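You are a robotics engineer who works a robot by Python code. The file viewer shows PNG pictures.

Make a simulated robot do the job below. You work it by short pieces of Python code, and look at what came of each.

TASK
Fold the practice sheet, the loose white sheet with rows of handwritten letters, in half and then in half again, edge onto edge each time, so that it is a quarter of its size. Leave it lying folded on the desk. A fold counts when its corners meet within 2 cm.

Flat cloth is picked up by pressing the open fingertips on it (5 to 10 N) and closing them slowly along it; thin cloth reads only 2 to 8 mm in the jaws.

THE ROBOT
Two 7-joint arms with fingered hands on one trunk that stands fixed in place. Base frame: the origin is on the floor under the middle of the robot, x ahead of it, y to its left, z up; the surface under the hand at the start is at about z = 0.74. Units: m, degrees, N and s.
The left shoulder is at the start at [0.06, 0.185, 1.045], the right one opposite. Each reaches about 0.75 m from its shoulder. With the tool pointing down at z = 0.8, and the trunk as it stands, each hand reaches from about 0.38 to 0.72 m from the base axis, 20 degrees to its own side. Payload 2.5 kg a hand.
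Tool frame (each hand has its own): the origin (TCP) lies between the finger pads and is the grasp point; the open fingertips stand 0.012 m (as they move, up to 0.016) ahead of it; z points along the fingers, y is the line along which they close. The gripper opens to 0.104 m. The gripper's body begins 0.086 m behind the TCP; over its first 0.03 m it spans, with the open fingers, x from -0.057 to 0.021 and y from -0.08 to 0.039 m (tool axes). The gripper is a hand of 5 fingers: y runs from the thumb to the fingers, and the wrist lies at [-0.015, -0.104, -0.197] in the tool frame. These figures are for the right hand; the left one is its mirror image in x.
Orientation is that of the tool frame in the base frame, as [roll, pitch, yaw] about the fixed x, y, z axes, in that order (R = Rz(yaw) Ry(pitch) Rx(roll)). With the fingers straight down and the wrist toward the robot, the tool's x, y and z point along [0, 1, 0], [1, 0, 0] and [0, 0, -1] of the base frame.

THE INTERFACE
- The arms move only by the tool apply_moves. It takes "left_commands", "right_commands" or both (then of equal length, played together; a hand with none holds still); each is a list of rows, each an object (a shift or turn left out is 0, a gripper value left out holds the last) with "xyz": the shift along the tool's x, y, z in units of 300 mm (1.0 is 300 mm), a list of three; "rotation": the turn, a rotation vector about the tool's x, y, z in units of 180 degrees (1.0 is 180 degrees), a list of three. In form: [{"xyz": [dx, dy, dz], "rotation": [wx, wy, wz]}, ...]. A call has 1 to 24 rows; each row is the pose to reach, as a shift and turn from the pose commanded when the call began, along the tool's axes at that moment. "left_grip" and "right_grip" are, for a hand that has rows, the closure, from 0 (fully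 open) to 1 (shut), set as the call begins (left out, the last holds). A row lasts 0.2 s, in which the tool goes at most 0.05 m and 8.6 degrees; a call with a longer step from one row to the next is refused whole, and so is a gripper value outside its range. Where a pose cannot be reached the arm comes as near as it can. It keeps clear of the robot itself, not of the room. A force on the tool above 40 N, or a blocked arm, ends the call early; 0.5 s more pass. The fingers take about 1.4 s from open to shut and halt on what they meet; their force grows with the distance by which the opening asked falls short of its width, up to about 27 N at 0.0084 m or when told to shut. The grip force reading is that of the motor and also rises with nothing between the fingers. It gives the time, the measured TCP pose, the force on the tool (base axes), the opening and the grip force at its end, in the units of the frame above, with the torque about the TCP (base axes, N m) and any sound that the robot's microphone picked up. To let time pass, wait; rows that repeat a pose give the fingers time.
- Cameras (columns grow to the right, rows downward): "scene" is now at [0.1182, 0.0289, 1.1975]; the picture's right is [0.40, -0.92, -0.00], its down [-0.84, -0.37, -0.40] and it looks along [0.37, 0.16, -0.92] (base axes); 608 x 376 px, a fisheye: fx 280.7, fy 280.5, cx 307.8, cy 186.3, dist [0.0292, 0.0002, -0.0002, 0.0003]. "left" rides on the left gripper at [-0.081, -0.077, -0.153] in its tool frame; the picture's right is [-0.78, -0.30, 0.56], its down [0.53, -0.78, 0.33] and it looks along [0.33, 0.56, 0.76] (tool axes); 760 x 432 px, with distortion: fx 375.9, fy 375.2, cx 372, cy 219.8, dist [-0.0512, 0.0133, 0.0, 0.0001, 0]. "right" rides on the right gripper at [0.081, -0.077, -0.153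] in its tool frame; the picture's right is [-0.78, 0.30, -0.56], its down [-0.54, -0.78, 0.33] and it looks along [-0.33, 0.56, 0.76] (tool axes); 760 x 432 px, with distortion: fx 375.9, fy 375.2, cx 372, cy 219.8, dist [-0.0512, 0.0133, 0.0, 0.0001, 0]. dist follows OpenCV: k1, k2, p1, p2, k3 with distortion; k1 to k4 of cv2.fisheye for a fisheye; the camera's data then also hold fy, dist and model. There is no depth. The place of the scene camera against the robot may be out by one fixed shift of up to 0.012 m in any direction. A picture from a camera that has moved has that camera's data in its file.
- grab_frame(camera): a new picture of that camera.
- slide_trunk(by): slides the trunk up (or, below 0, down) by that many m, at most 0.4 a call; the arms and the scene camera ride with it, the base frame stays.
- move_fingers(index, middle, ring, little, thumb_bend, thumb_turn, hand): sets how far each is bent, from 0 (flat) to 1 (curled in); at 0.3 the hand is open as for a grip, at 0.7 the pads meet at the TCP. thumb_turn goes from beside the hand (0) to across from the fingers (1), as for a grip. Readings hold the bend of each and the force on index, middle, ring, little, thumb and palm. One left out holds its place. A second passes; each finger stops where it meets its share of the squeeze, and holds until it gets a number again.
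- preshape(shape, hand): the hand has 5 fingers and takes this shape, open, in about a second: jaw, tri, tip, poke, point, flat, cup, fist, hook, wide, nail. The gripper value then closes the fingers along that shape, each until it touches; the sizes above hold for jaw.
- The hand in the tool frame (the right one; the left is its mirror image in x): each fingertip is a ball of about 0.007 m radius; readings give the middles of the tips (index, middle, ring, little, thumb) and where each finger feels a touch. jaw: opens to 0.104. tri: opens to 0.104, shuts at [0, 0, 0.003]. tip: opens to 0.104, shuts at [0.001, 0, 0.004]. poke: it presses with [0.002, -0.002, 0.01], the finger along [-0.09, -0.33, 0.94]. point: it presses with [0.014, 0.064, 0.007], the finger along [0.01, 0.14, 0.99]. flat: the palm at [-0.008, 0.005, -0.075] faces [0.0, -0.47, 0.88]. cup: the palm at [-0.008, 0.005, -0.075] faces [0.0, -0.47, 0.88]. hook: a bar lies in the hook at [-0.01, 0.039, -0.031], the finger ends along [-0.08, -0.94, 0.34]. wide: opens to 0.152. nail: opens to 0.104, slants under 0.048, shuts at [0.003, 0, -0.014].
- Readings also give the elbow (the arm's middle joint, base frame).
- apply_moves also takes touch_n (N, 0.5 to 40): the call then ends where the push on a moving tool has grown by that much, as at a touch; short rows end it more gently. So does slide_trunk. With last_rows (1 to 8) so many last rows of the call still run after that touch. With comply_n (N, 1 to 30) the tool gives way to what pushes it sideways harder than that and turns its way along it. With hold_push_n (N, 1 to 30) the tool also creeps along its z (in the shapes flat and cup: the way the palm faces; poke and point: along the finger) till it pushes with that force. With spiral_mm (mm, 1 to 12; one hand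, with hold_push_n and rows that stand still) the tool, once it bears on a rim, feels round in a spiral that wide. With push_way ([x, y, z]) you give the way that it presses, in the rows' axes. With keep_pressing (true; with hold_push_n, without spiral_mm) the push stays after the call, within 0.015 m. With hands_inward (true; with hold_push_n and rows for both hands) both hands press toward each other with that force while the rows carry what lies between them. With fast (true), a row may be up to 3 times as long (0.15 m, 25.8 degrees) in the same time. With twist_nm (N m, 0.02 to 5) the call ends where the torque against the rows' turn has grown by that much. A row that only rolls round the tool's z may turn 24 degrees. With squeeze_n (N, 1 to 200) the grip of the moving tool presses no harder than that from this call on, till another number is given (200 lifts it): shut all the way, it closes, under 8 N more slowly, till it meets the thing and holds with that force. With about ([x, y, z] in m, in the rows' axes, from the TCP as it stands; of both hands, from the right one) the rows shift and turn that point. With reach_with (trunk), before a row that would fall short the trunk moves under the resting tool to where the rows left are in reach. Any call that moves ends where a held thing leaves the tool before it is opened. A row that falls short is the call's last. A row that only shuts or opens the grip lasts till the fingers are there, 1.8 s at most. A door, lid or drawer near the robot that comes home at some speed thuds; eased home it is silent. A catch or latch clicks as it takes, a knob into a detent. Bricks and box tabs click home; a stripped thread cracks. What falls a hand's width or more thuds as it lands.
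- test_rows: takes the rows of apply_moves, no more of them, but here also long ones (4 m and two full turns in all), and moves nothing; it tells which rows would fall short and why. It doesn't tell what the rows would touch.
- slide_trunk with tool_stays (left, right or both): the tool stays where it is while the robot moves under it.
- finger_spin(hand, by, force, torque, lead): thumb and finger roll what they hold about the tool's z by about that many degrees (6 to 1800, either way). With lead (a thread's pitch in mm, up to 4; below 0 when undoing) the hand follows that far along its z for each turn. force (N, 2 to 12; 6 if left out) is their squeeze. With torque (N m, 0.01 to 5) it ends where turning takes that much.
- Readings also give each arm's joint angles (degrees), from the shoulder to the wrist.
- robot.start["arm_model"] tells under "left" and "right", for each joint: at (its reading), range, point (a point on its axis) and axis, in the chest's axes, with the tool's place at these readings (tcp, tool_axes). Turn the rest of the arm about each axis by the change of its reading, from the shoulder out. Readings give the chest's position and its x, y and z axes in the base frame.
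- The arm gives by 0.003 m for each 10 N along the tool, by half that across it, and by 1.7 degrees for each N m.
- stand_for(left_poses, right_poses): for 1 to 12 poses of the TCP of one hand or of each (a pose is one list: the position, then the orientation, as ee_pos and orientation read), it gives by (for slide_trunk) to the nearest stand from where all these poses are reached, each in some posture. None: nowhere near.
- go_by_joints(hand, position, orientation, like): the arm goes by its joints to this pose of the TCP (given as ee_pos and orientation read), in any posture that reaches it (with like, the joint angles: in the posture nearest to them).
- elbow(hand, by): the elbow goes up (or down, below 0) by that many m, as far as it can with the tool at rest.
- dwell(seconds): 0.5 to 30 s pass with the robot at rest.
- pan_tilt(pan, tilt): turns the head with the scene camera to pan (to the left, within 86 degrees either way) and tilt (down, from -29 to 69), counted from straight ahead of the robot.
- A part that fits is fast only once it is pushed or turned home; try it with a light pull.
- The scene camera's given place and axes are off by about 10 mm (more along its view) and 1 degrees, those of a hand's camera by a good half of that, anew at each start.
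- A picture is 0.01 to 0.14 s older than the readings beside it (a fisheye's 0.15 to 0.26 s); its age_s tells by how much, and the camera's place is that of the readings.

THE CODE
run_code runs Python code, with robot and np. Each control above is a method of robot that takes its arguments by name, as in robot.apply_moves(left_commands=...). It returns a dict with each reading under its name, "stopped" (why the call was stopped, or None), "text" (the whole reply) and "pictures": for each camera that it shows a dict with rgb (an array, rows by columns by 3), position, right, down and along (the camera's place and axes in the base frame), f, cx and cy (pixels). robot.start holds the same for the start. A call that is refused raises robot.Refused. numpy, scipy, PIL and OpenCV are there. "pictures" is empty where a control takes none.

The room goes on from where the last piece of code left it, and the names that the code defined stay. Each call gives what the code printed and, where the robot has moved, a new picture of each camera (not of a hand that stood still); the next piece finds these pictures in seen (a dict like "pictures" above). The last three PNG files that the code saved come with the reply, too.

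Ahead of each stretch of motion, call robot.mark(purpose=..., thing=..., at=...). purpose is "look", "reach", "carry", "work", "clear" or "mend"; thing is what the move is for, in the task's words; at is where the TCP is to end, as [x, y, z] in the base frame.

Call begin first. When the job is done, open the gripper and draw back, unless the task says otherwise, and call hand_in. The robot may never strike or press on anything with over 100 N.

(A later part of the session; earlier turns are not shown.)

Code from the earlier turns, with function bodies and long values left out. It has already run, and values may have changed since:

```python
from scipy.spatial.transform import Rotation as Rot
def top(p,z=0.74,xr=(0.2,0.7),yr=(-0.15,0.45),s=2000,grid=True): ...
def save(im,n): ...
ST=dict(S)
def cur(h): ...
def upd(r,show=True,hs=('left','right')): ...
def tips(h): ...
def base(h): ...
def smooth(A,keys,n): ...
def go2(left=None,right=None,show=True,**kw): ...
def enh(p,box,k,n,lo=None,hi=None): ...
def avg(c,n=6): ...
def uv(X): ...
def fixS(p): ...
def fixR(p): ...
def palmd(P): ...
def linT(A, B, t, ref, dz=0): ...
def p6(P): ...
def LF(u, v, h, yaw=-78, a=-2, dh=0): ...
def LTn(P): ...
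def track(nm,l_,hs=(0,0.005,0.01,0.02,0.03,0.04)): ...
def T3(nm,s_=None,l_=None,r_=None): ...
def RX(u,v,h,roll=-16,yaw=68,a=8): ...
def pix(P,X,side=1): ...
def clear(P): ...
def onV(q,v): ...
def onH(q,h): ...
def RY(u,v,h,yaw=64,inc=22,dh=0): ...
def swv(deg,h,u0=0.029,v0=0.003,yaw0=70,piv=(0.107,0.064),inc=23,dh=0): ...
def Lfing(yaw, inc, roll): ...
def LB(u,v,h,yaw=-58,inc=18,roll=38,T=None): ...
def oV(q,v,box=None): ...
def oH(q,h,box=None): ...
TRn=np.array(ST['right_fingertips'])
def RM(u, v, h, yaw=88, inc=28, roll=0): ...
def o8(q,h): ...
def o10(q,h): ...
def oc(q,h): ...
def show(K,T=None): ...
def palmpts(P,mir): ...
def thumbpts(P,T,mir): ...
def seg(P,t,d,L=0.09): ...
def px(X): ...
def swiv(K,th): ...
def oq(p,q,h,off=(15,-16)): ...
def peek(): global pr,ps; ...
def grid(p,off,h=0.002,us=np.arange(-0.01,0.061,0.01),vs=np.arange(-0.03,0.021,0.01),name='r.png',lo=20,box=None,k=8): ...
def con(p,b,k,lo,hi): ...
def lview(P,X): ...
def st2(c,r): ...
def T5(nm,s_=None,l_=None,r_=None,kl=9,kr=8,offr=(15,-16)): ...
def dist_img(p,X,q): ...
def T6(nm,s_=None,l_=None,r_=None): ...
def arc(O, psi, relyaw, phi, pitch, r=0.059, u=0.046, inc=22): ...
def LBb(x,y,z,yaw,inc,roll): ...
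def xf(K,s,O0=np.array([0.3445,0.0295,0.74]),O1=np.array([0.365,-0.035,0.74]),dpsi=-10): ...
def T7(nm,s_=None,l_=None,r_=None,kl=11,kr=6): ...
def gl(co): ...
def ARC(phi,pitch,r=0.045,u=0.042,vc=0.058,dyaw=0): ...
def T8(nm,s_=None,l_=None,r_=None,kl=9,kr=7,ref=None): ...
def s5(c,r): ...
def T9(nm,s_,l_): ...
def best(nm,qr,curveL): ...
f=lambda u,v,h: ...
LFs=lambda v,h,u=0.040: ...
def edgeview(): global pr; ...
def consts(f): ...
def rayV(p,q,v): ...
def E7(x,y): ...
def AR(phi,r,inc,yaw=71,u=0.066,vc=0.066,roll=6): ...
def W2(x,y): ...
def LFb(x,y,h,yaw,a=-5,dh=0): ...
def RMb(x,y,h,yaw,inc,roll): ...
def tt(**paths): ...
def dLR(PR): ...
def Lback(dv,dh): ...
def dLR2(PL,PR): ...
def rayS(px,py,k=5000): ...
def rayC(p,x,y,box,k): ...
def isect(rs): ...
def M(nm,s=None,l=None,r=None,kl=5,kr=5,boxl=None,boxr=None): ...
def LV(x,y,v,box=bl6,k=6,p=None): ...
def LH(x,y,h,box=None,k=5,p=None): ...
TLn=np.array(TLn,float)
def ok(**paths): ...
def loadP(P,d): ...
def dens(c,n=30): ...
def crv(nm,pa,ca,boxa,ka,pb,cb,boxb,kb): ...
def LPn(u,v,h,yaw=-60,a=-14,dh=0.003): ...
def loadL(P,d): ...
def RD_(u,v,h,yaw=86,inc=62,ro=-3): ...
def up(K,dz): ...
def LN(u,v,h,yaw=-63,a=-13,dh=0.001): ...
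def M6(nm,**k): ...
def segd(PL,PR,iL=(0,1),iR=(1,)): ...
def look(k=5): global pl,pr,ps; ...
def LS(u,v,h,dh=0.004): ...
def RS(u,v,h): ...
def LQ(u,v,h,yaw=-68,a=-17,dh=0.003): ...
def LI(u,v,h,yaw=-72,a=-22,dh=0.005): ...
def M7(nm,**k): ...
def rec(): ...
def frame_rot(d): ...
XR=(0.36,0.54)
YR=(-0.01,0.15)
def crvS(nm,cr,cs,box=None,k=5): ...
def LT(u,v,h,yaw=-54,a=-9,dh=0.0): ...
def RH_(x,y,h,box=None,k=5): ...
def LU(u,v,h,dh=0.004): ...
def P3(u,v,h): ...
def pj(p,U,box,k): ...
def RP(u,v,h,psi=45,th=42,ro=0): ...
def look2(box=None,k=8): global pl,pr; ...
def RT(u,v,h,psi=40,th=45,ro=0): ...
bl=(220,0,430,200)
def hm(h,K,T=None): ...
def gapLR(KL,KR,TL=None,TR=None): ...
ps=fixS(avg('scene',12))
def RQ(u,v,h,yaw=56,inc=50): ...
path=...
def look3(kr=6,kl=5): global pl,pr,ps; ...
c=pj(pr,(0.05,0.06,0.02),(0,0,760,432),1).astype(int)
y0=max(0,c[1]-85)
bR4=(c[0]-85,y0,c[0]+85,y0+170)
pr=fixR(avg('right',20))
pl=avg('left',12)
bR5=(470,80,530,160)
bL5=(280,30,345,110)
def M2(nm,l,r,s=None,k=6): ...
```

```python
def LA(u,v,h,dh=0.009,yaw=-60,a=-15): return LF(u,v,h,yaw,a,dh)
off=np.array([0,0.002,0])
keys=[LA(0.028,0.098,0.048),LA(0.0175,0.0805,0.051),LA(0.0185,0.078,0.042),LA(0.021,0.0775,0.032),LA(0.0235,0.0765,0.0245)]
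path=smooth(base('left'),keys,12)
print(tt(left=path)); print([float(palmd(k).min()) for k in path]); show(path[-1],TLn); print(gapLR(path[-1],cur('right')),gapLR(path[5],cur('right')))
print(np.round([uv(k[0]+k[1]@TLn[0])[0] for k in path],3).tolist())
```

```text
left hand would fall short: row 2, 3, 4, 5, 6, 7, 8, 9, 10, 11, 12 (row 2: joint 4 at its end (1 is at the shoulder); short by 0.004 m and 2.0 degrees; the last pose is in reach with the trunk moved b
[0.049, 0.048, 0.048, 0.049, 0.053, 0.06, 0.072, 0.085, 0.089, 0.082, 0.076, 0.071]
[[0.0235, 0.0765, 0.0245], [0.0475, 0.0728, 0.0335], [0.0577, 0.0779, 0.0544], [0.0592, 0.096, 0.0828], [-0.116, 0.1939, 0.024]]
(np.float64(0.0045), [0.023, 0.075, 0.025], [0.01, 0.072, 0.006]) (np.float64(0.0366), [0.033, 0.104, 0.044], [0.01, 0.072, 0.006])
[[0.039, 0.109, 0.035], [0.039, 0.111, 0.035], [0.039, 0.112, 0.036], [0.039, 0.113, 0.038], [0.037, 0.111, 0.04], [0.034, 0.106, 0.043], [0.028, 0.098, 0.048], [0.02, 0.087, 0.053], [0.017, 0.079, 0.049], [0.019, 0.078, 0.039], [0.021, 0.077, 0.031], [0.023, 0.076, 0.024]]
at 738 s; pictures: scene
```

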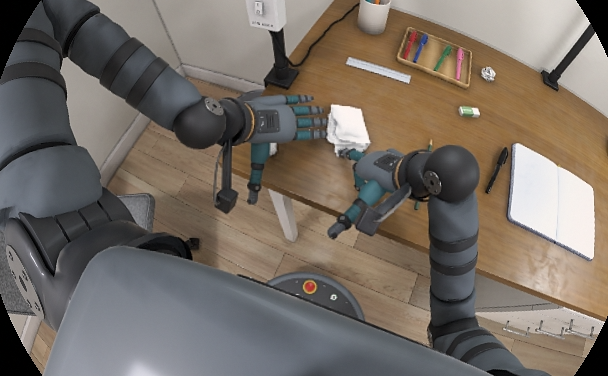

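```python
for yaw,a in ((-60,-8),(-68,-12),(-75,-12),(-75,-20),(-82,-20)):
    L_=lambda u,v,h,dh=0.009: LF(u,v,h,yaw,a,dh)
    keys=[L_(0.026,0.094,0.05),L_(0.0175,0.0805,0.051),L_(0.0235,0.0765,0.0245),L_(0.034,0.068,0.01),L_(0.04,0.11,0.04,0),L_(0.04,0.09,0.014,0),L_(0.04,0.06,0.055,0),L_(0.04,0.02,0.06,0),L_(0.04,0.02,0.008,0)]
    print(yaw,a,tt(left=keys)[:110]); show(keys[3],TLn); print([float(palmd(k).min()) for k in keys])
print(ST['left_bend'])
```

```text
-60 -8 left hand would fall short: row 1, 2, 3, 4 (row 1: joint 4 at its end (1 is at the shoulder); short by 0.021 m
[[0.034, 0.068, 0.01], [0.0577, 0.0631, 0.019], [0.0688, 0.0691, 0.0393], [0.0723, 0.0894, 0.0659], [-0.0951, 0.1965, 0.0008]]
[0.066, 0.076, 0.056, 0.044, 0.048, 0.033, 0.078, 0.102, 0.07]
-68 -12 left hand would fall short: row 1, 2 (row 1: joint 4 at its end (1 is at the shoulder); short by 0.023 m and 1
[[0.034, 0.068, 0.01], [0.0571, 0.0605, 0.019], [0.0683, 0.0645, 0.0397], [0.0732, 0.083, 0.0673], [-0.0828, 0.208, 0.0058]]
[0.063, 0.072, 0.051, 0.038, 0.049, 0.034, 0.078, 0.1, 0.068]
-75 -12 left hand would fall short: row 1, 2 (row 1: joint 4 at its end (1 is at the shoulder); short by 0.02 m and 12
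[[0.034, 0.068, 0.01], [0.056, 0.0577, 0.019], [0.0676, 0.0603, 0.0397], [0.0748, 0.0782, 0.0673], [-0.0649, 0.2212, 0.0058]]
[0.053, 0.061, 0.039, 0.025, 0.046, 0.028, 0.07, 0.088, 0.056]
-75 -20 left hand would fall short: row 1, 2, 3 (row 1: joint 4 at its end (1 is at the shoulder); short by 0.031 m an
[[0.034, 0.068, 0.01], [0.0566, 0.0591, 0.019], [0.0672, 0.0608, 0.0403], [0.0715, 0.0766, 0.0697], [-0.0795, 0.2106, 0.0153]]
[0.067, 0.077, 0.057, 0.044, 0.054, 0.044, 0.087, 0.107, 0.075]
-82 -20 left hand would fall short: row 1, 2 (row 1: joint 4 at its end (1 is at the shoulder); short by 0.032 m and 1
[[0.034, 0.068, 0.01], [0.0553, 0.0564, 0.019], [0.066, 0.0568, 0.0403], [0.0723, 0.072, 0.0697], [-0.0613, 0.2234, 0.0153]]
[0.059, 0.066, 0.044, 0.031, 0.052, 0.037, 0.078, 0.094, 0.061]
[0.0, 0.0, 0.0, 0.0, 0.01, 0.05]
at 738 s; pictures: scene
```

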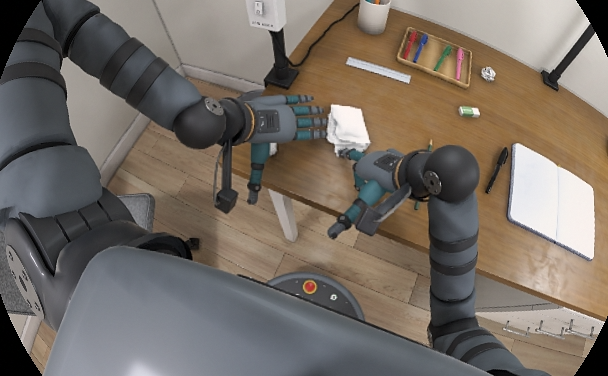

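```python
def PO(K): return np.r_[K[0],Rot.from_matrix(K[1]).as_euler('xyz',degrees=True)].round(4).tolist()
L_=lambda u,v,h,dh=0.009,a=-15: LF(u,v,h,-62,a,dh)
lp=[L_(0.026,0.094,0.05),L_(0.0175,0.0805,0.051),L_(0.034,0.068,0.01),L_(0.04,0.11,0.04,0),L_(0.04,0.095,0.014,0),L_(0.04,0.06,0.06,0),L_(0.04,0.02,0.06,0),L_(0.04,0.02,0.008,0,-25),L_(0.04,-0.03,0.008,0,-25)]
rp=[cur('right'),RS(0.05,-0.03,0.05),RS(0.05,0.05,0.03),RS(0.03,0.02,0.005),RS(0.1,0.02,0.005)]
print(robot.stand_for(left_poses=[PO(k) for k in lp],right_poses=[PO(k) for k in rp])['text'][:400])
for k in lp[:2]:
    p,R=k; w=p+R@np.array([0.015,-0.104,-0.197]); print(w.round(3), np.linalg.norm(w-np.array([0.06,0.185,1.0516])).round(3))
p,R=cur('left'); w=p+R@np.array([0.015,-0.104,-0.197]); print(w.round(3), np.linalg.norm(w-np.array([0.06,0.185,1.0516])).round(3), ST['left_joint angles'],ST['left_elbow'],ST['right_elbow'])
print(robot.start['chest position'] if 'chest position' in robot.start else [k for k in robot.start if 'chest' in k])
```

```text
by: -0.3
[0.206 0.176 0.962] 0.171
[0.204 0.16  0.963] 0.171
[0.239 0.218 0.962] 0.203 [-50.0, 130.4, 11.9, 144.0, 9.9, -49.2, 59.8] [0.2071, 0.3867, 1.1512] [0.1468, -0.1993, 0.8012]
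[0.0025, 0.0, 1.0446]
at 738 s; pictures: scene
```

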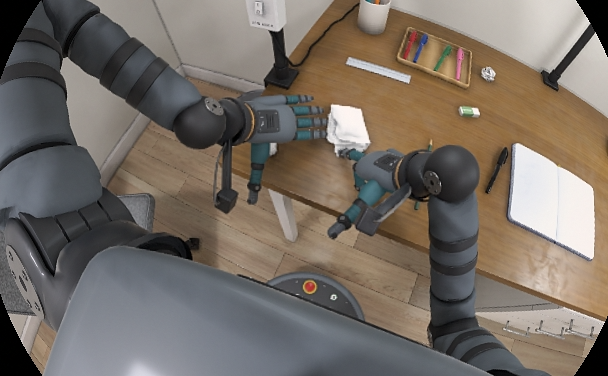

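```python
def sf(l=None,r=None):
    kw={}
    if l: kw['left_poses']=[PO(k) for k in l]
    if r: kw['right_poses']=[PO(k) for k in r]
    return robot.stand_for(**kw)['text'][:40]
for i,k in enumerate(lp): print(i,sf([k]))
print('R',[sf(r=[k]) for k in rp])
for yaw,a,dh in ((-62,-12,0.004),(-75,-12,0.004),(-88,-12,0.004),(-88,-5,0.004),(-75,-5,0.002),(-100,-10,0.006)):
    k=LF(0.0175,0.0805,0.051,yaw,a,dh); w=k[0]+k[1]@np.array([0.015,-0.104,-0.197]); print(yaw,a,dh,np.linalg.norm(w-np.array([0.06,0.185,1.0516])).round(3),tt(left=[k])[:100])
```

```text
0 by: 0.1
1 by: 0.1
2 by: 0.0
3 by: 0.0
4 by: 0.0
5 by: 0.0
6 by: 0.0
7 by: 0.0
8 by: 0.0
R ['by: 0.0', 'by: 0.0', 'by: 0.0', 'by: 0.0', 'by: 0.0']
-62 -12 0.004 0.191 left hand would fall short: row 1 (row 1: joint 4 at its end (1 is at the shoulder); short by 0.033 
-75 -12 0.004 0.219 every row is in reach
-88 -12 0.004 0.256 every row is in reach
-88 -5 0.004 0.281 every row is in reach
-75 -5 0.002 0.251 every row is in reach
-100 -10 0.006 0.29 every row is in reach
at 738 s; pictures: scene
```

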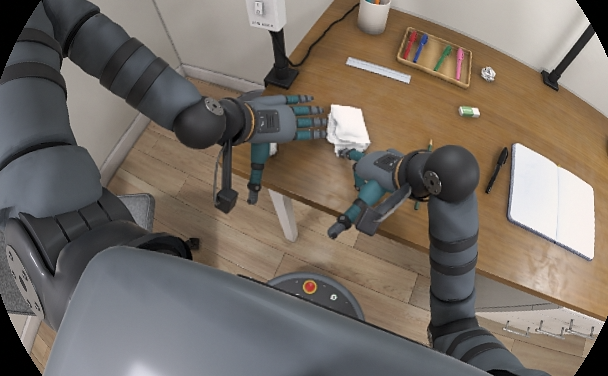

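```python
def LA(u,v,h,dh=0.007,yaw=-82,a=-15): return LF(u,v,h,yaw,a,dh)
def low(h,K):
    A,r=hm(h,K); m=(A[:,0]>0.272)&(r>0.0091); return round(float((A[m,2]-r[m]).min()-0.74),3)
keys=[LA(0.027,0.096,0.048,0.005,-74,-12),LA(0.0175,0.0805,0.051),LA(0.0185,0.078,0.042),LA(0.021,0.0775,0.032),LA(0.0235,0.0765,0.0245)]
path=smooth(base('left'),keys,13)
ok(left=path); print([float(palmd(k).min()) for k in path],low('left',path[-1]),low('left',LA(0.034,0.068,0.008)),palmd(LA(0.034,0.068,0.008))); show(path[-1],TLn); print(gapLR(path[-1],cur('right')))
print(np.round([uv(k[0]+k[1]@TLn[0])[0] for k in path],3).tolist())
robot.mark(purpose='mend',thing='bent-under tip of the practice sheet',at=np.round(LA(0.034,0.068,0.01)[0],3).tolist())
go2(left=path)
look3()
```

```text
[0.049, 0.049, 0.049, 0.049, 0.051, 0.055, 0.06, 0.064, 0.064, 0.06, 0.052, 0.043, 0.036] 0.044 0.015 [0.038 0.02 ]
[[0.0235, 0.0765, 0.0245], [0.045, 0.0639, 0.0315], [0.058, 0.0642, 0.0515], [0.0683, 0.0797, 0.0796], [-0.0615, 0.2375, 0.0351]]
(np.float64(0.0043), [0.022, 0.075, 0.025], [0.01, 0.072, 0.006])
[[0.038, 0.107, 0.034], [0.037, 0.106, 0.035], [0.036, 0.105, 0.036], [0.034, 0.103, 0.037], [0.032, 0.101, 0.04], [0.029, 0.098, 0.044], [0.026, 0.095, 0.05], [0.022, 0.09, 0.056], [0.019, 0.086, 0.057], [0.017, 0.081, 0.052], [0.019, 0.078, 0.042], [0.021, 0.078, 0.032], [0.023, 0.076, 0.024]]
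stopped: None t 741.4 chest [0.0039, 0.0014, 1.0543]
left [0.3965, 0.1911, 0.7706] [-164.9, -40.2, 7.9] F [-0.3, 0.1, 0.3] w 0.1684 g 0.0 ff [0.0, 0.1, 0.0, 0.1, 0.0, 0.0] q [-55.1, 131.7, 14.8, 137.6, -2.9, -40.1, 49.9]
R [[0.0124, 0.0719, 0.007]] L [[0.0233, 0.0747, 0.0237], [0.0453, 0.0633, 0.0307]]
at 742 s; pictures: scene, left, r.png, s.png, l.png
```

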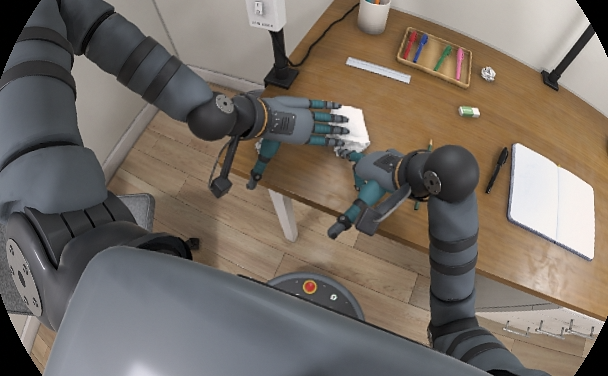

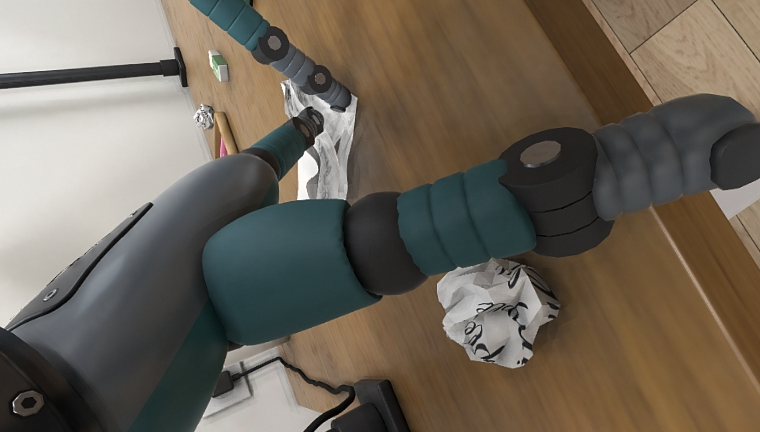

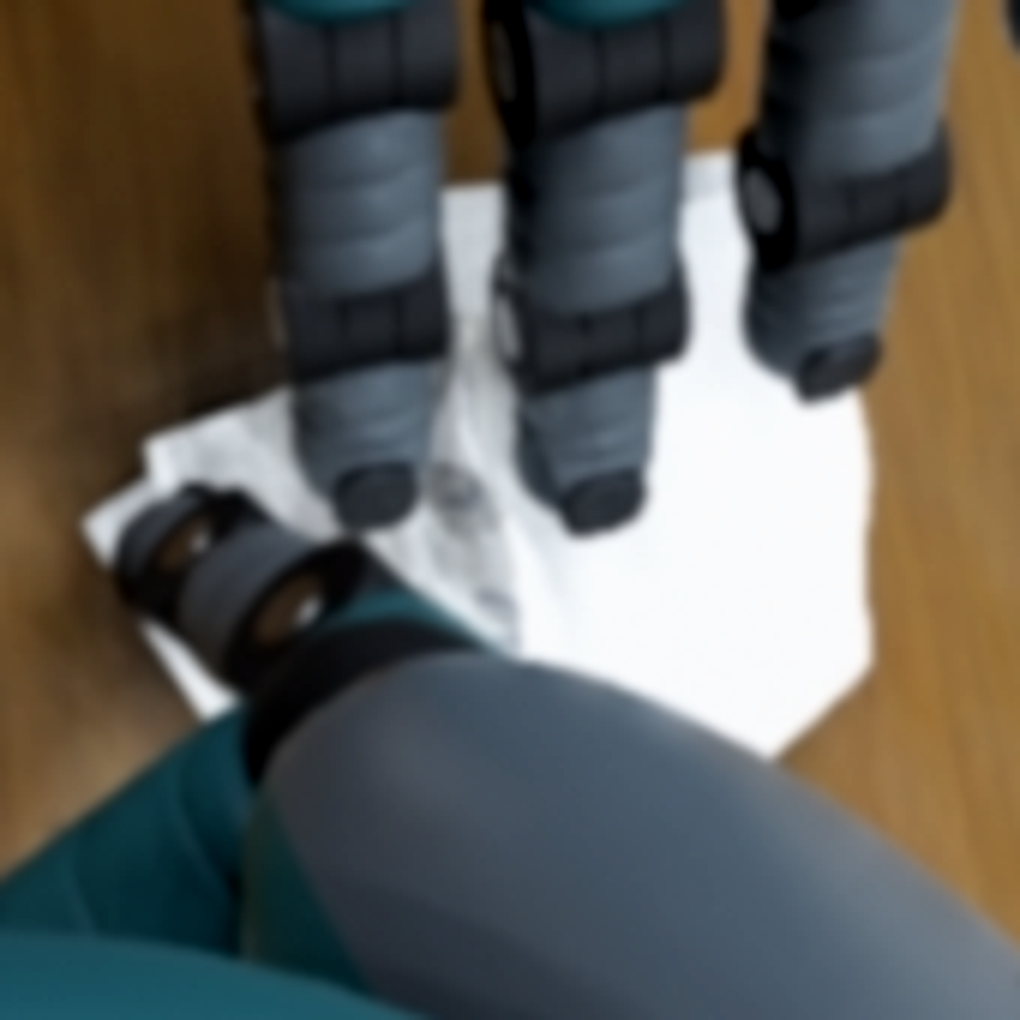

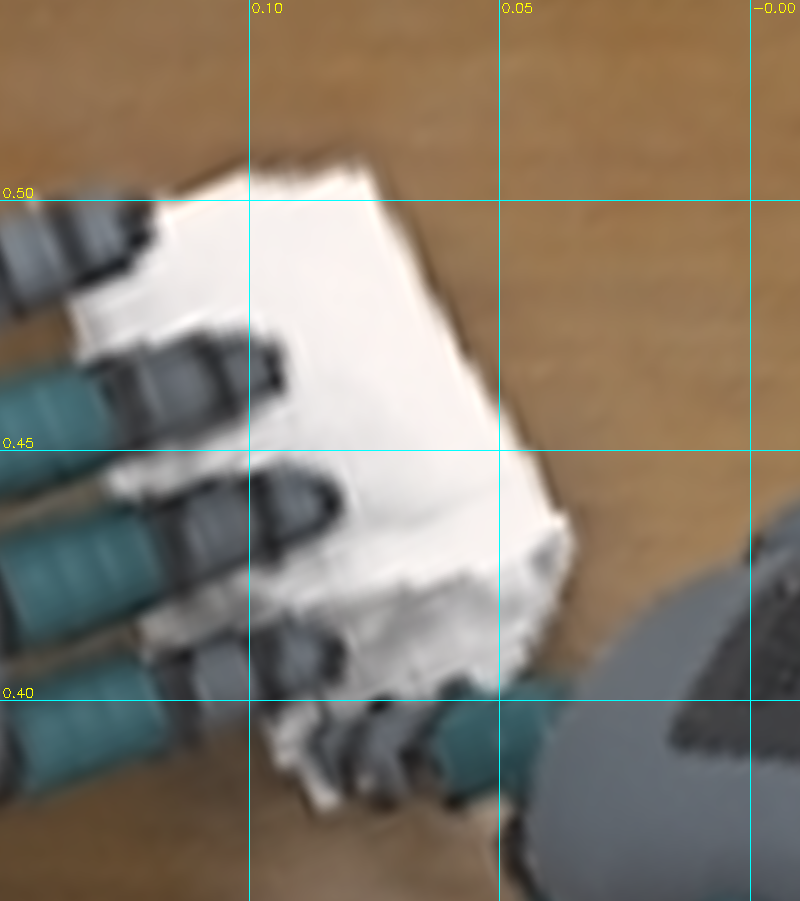

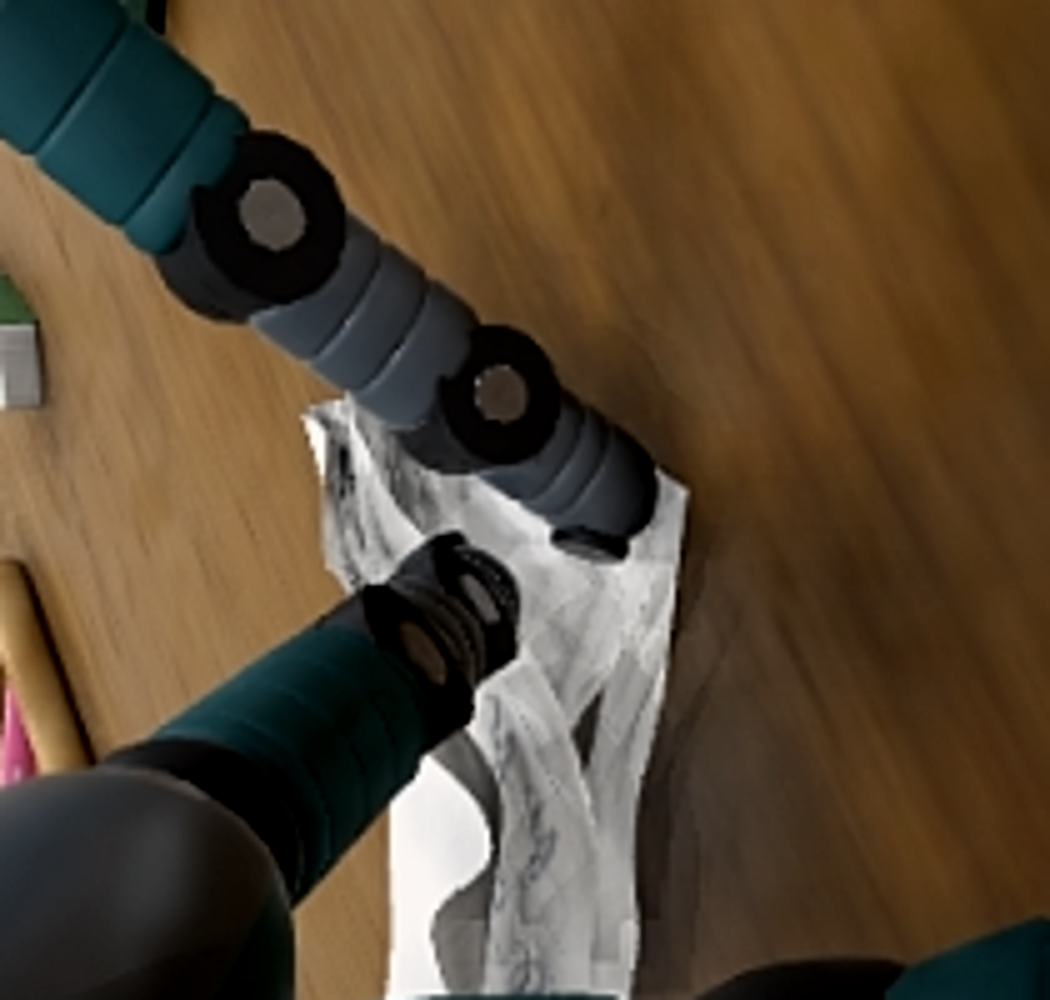

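```python
pr=fixR(avg('right',20)); pl=avg('left',12)
bR5=(465,85,535,160); enh(pr,bR5,13,'r.png',120,255)
bL5=(275,75,360,185); enh(pl,bL5,9,'l.png',90,255)
for U in [(0.0233,0.0747,0.0237),(0.03,0.07,0.02),(0.032,0.07,0.03),(0.035,0.068,0.03),(0.026,0.062,0.034)]: print(U,pj(pr,U,bR5,13),pj(pl,U,bL5,9))
```

```text
(0.0233, 0.0747, 0.0237) [199. 473.] [356. 457.]
(0.03, 0.07, 0.02) [263. 546.] [377. 507.]
(0.032, 0.07, 0.03) [450. 449.] [236. 556.]
(0.035, 0.068, 0.03) [503. 467.] [224. 581.]
(0.026, 0.062, 0.034) [530. 614.] [132. 426.]
at 742 s; pictures: r.png, l.png
```

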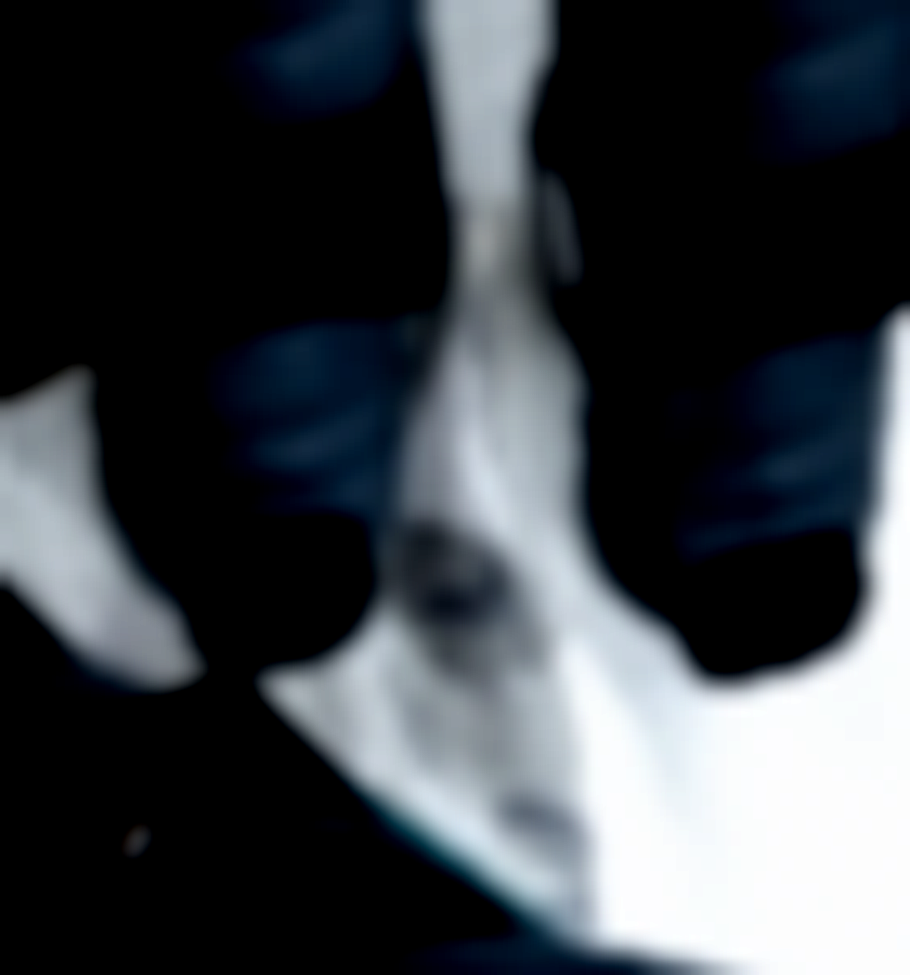

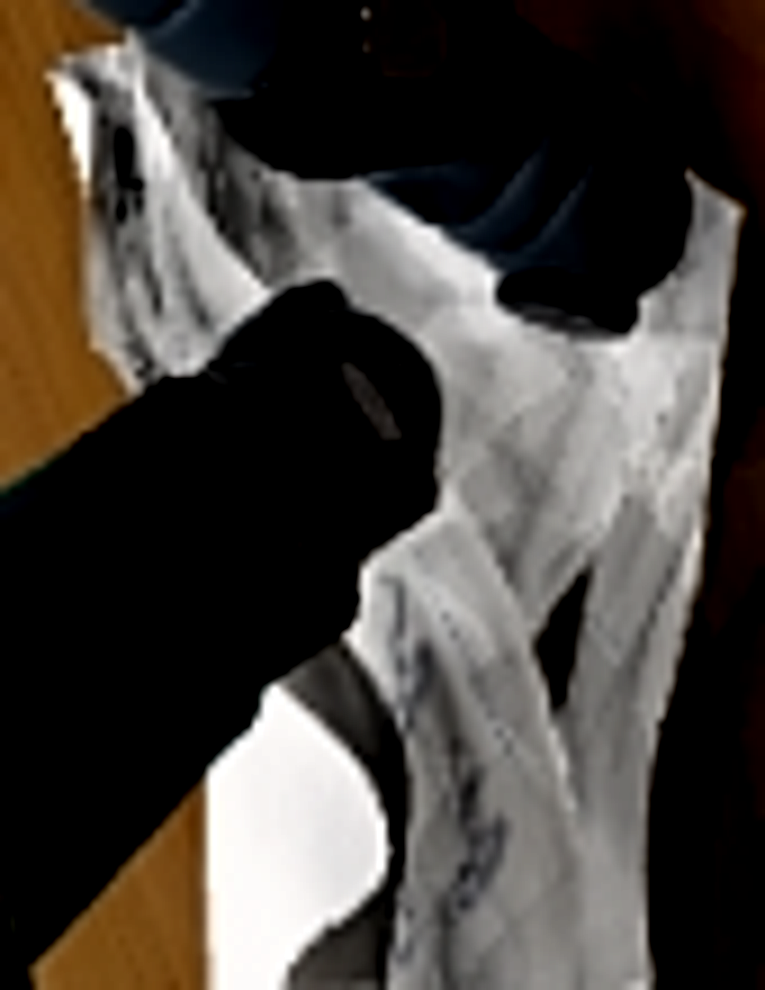

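```python
def LAa(u,v,h,**k): return LA(u+0.0002,v+0.0018,h+0.0008,**k)
keys=[LAa(0.0238,0.0745,0.032),LAa(0.0258,0.0737,0.0385),LAa(0.0295,0.072,0.0415),LAa(0.0305,0.072,0.037),LAa(0.0305,0.0725,0.031)]
path=smooth(base('left'),keys,9)
ok(left=path); go2(left=path)
def look4():
    global pl,pr
    pr=fixR(avg('right',14)); pl=avg('left',8)
    enh(pr,bR5,13,'r.png',90,255); enh(pl,bL5,9,'l.png',70,255)
    print('R',np.round(uv(tips('right')[1]),4).tolist(),'L',np.round(uv(tips('left')[:2]),4).tolist(),ST['left_wrist_force'],ST['right_wrist_force'])
bL5=(275,65,365,175); look4()
```

```text
stopped: None t 743.8 chest [0.0015, 0.0005, 1.0529]
left [0.4035, 0.1922, 0.7791] [-165.1, -40.2, 8.0] F [0.5, 0.6, 0.6] w 0.1684 g 0.0 ff [0.0, 0.0, 0.1, 0.0, 0.0, 0.1] q [-52.0, 132.9, 13.7, 136.8, -1.5, -37.6, 50.8]
R [[0.0107, 0.0718, 0.0071]] L [[0.0299, 0.0724, 0.0325], [0.052, 0.061, 0.0395]] [0.5, 0.6, 0.6] [0.0, 0.8, 1.5]
at 744 s; pictures: scene, left, r.png, l.png
```

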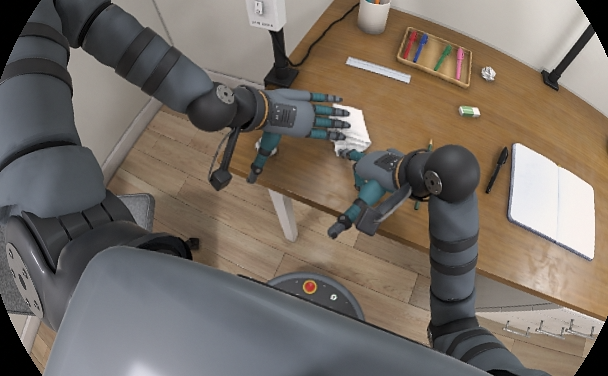

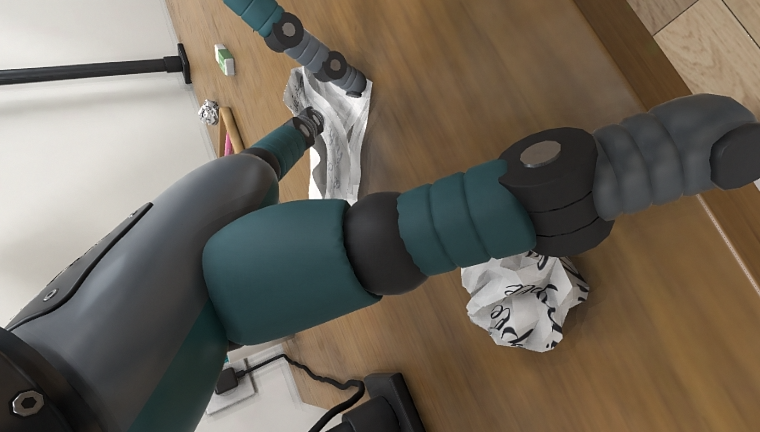

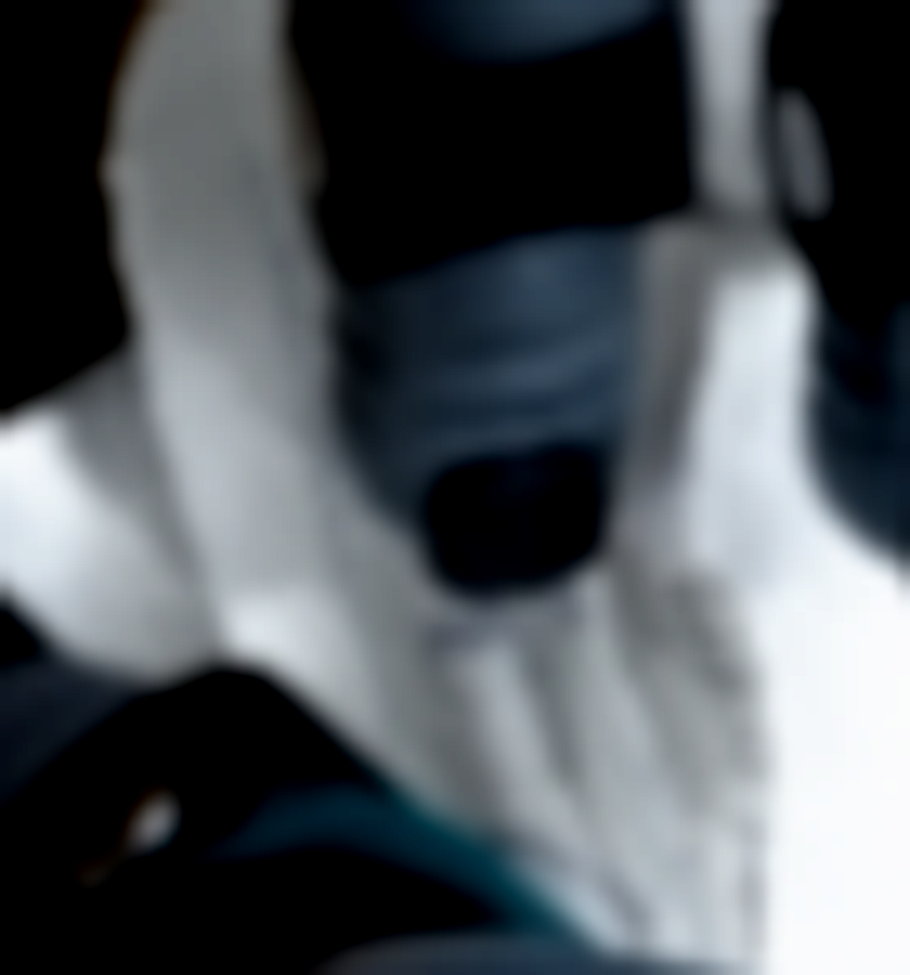

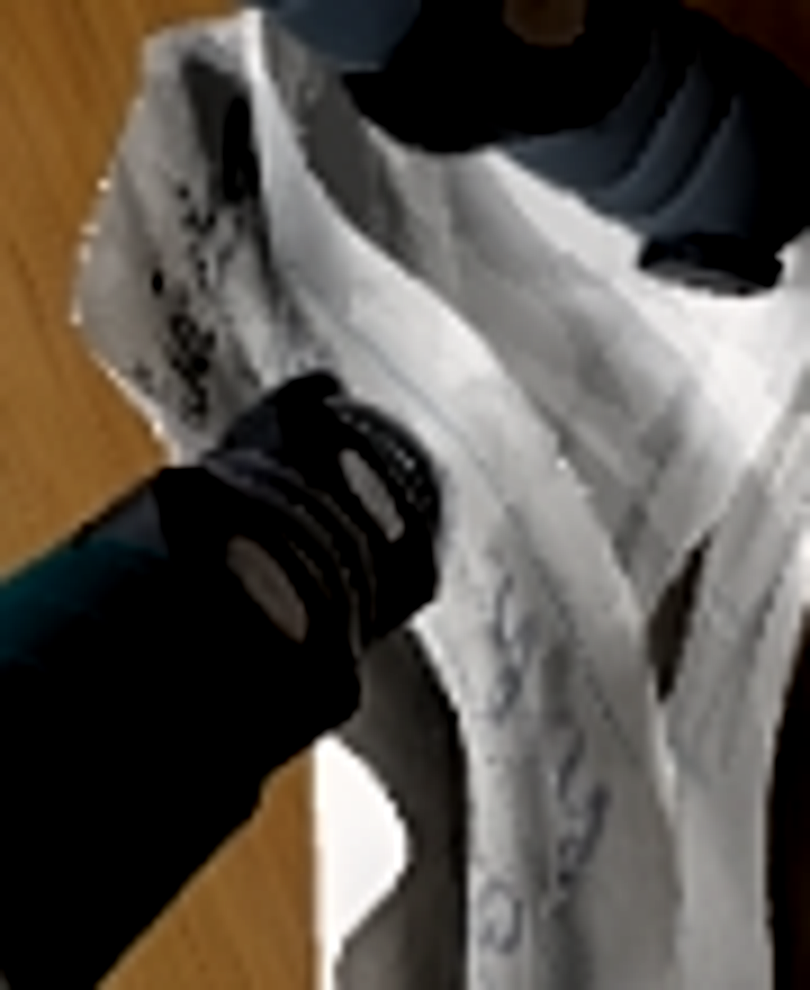

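```python
keys=[LAa(0.022,0.076,0.035),LAa(0.014,0.080,0.042),LAa(0.012,0.083,0.054)]
path=smooth(base('left'),keys,6)
ok(left=path); go2(left=path)
bL5=(285,40,375,150); look4()
```

```text
stopped: stopped in row 5 (left hand): the held thing left the tool; the commanded pose is now the measured one t 745.1 chest [0.0014, 0.0004, 1.0529]
left [0.3874, 0.1918, 0.7853] [-164.9, -40.2, 7.9] F [0.4, -0.5, 0.3] w 0.1684 g 0.1 ff [0.1, 0.0, 0.1, 0.1, 0.0, 0.0] q [-49.4, 131.8, 11.8, 140.6, -1.1, -39.5, 49.7]
stopped: None t 746.0 chest [0.0012, 0.0004, 1.0529]
left [0.381, 0.1925, 0.8022] [-165.1, -40.2, 7.9] F [-0.4, 0.2, 0.3] w 0.1684 g 0.1 ff [0.0, 0.0, 0.0, 0.0, 0.0, 0.1] q [-43.3, 131.4, 8.9, 143.8, 1.2, -38.5, 48.7]
R [[0.01, 0.072, 0.0071]] L [[0.0099, 0.0831, 0.0556], [0.032, 0.0717, 0.0626]] [-0.4, 0.2, 0.3] [1.3, -0.7, 2.0]
at 746 s; pictures: scene, left, r.png, l.png
```

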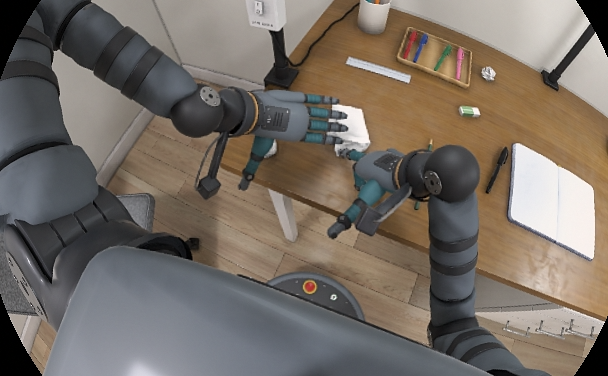

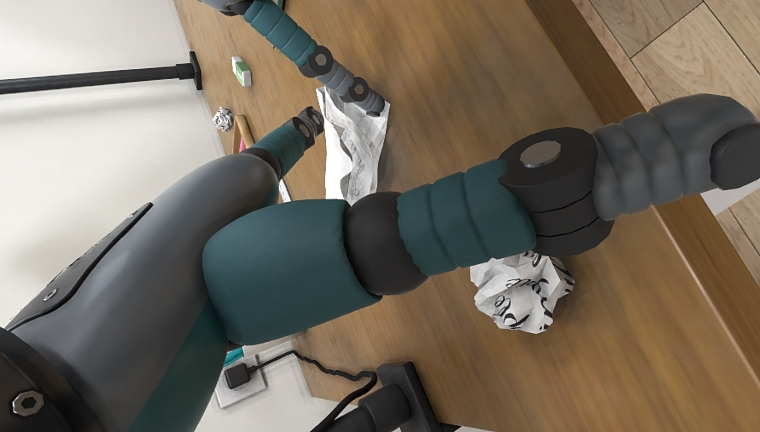

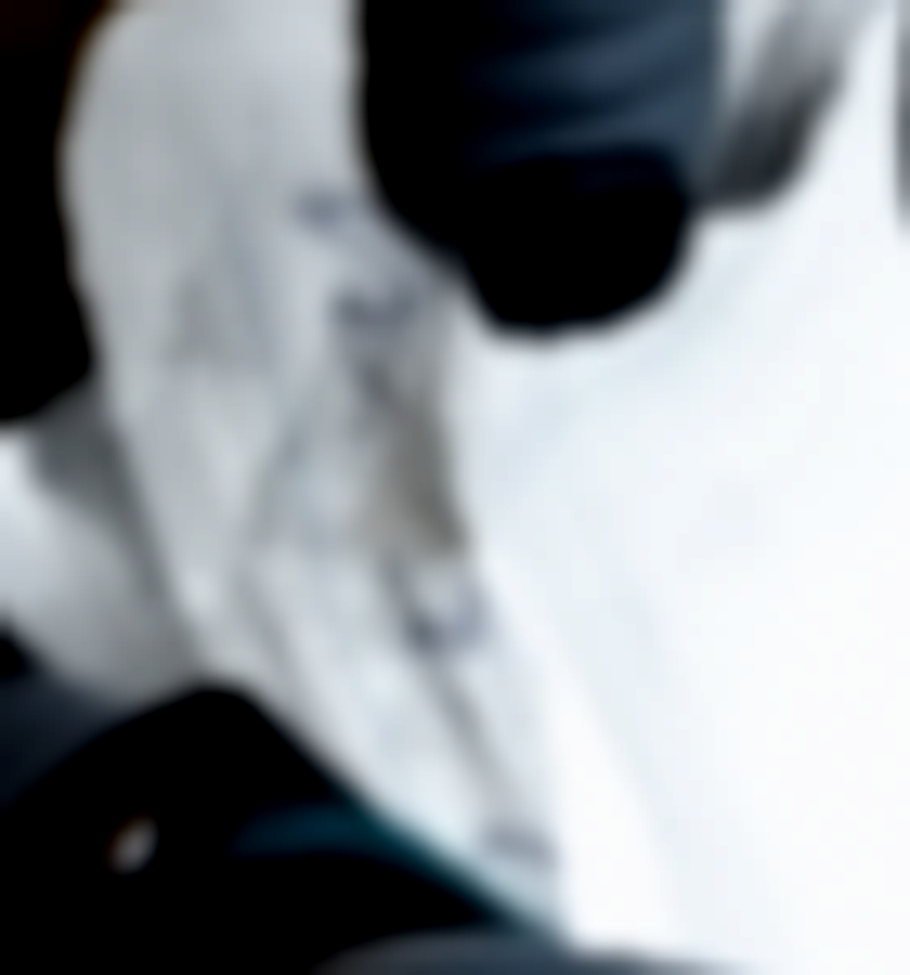

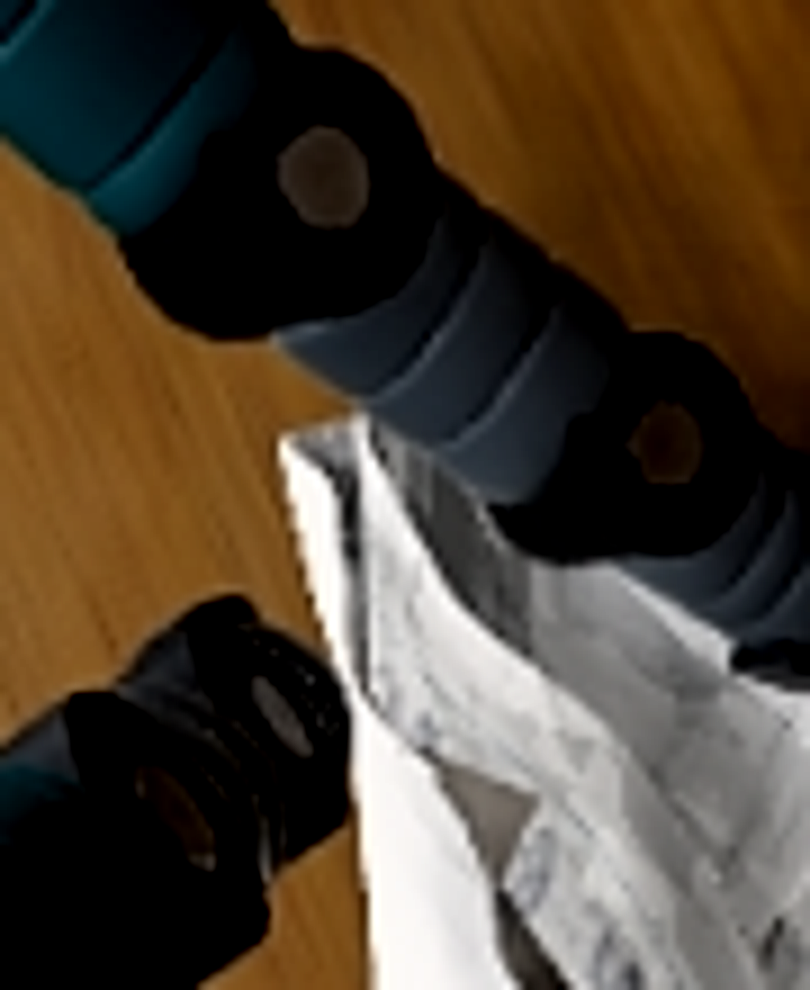

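```python
def M5(nm,l,r): return M(nm,l=l,r=r,kl=9,kr=13,boxl=bL5,boxr=bR5)
M5('V',(540,797),(378,535)); M5('A',(435,765),(470,560)); M5('B',(503,890),(445,370)); M5('ridge',(470,825),(450,470)); M5('A2',(368,700),(540,690))
crv('ridge',pl,[(435,765),(455,795),(470,825),(490,860),(503,890)],bL5,9,pr,[(470,300),(445,370),(450,470),(470,560),(500,620)],bR5,13)
```

```text
V [0.0254, 0.07, 0.0289] [0.0015, 0.0015]
A [0.0227, 0.0672, 0.0355] [0.0006, 0.0006]
B [0.0291, 0.0751, 0.0338] [0.0011, 0.0011]
ridge [0.0257, 0.0711, 0.0344] [0.0007, 0.0007]
A2 [0.0203, 0.0609, 0.0377] [0.0004, 0.0004]
ridge [[0.0227, 0.0672, 0.0355, 0.0006], [0.0255, 0.067, 0.0336, 0.0006], [0.0282, 0.0669, 0.0319, 0.0005], [0.0315, 0.0666, 0.0298, 0.0003], [0.0343, 0.0664, 0.0281, 0.0001]]
at 746 s; pictures: none, as the robot has not moved
```

```python
def LAa(u,v,h,**k): return LA(u+0.0006,v+0.0003,h-0.0008,**k)
keys=[LAa(0.022,0.0745,0.0515),LAa(0.0255,0.0715,0.045),LAa(0.0258,0.0722,0.035),LAa(0.0262,0.0728,0.0255)]
path=smooth(base('left'),keys,9)
ok(left=path); go2(left=path)
bL5=(275,70,365,180); look4()
```

```text
stopped: None t 748.0 chest [0.0015, 0.0005, 1.0529]
left [0.4001, 0.1896, 0.7724] [-164.9, -40.2, 7.9] F [-0.4, 0.6, -0.4] w 0.1684 g 0.0 ff [0.0, 0.1, 0.0, 0.1, 0.0, 0.1] q [-54.8, 132.3, 15.3, 136.9, -1.9, -39.3, 49.9]
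R [[0.0102, 0.072, 0.0071]] L [[0.0258, 0.0717, 0.0255], [0.0478, 0.0603, 0.0325]] [-0.4, 0.6, -0.4] [-0.7, -1.0, 1.5]
at 748 s; pictures: scene, left, r.png, l.png
```

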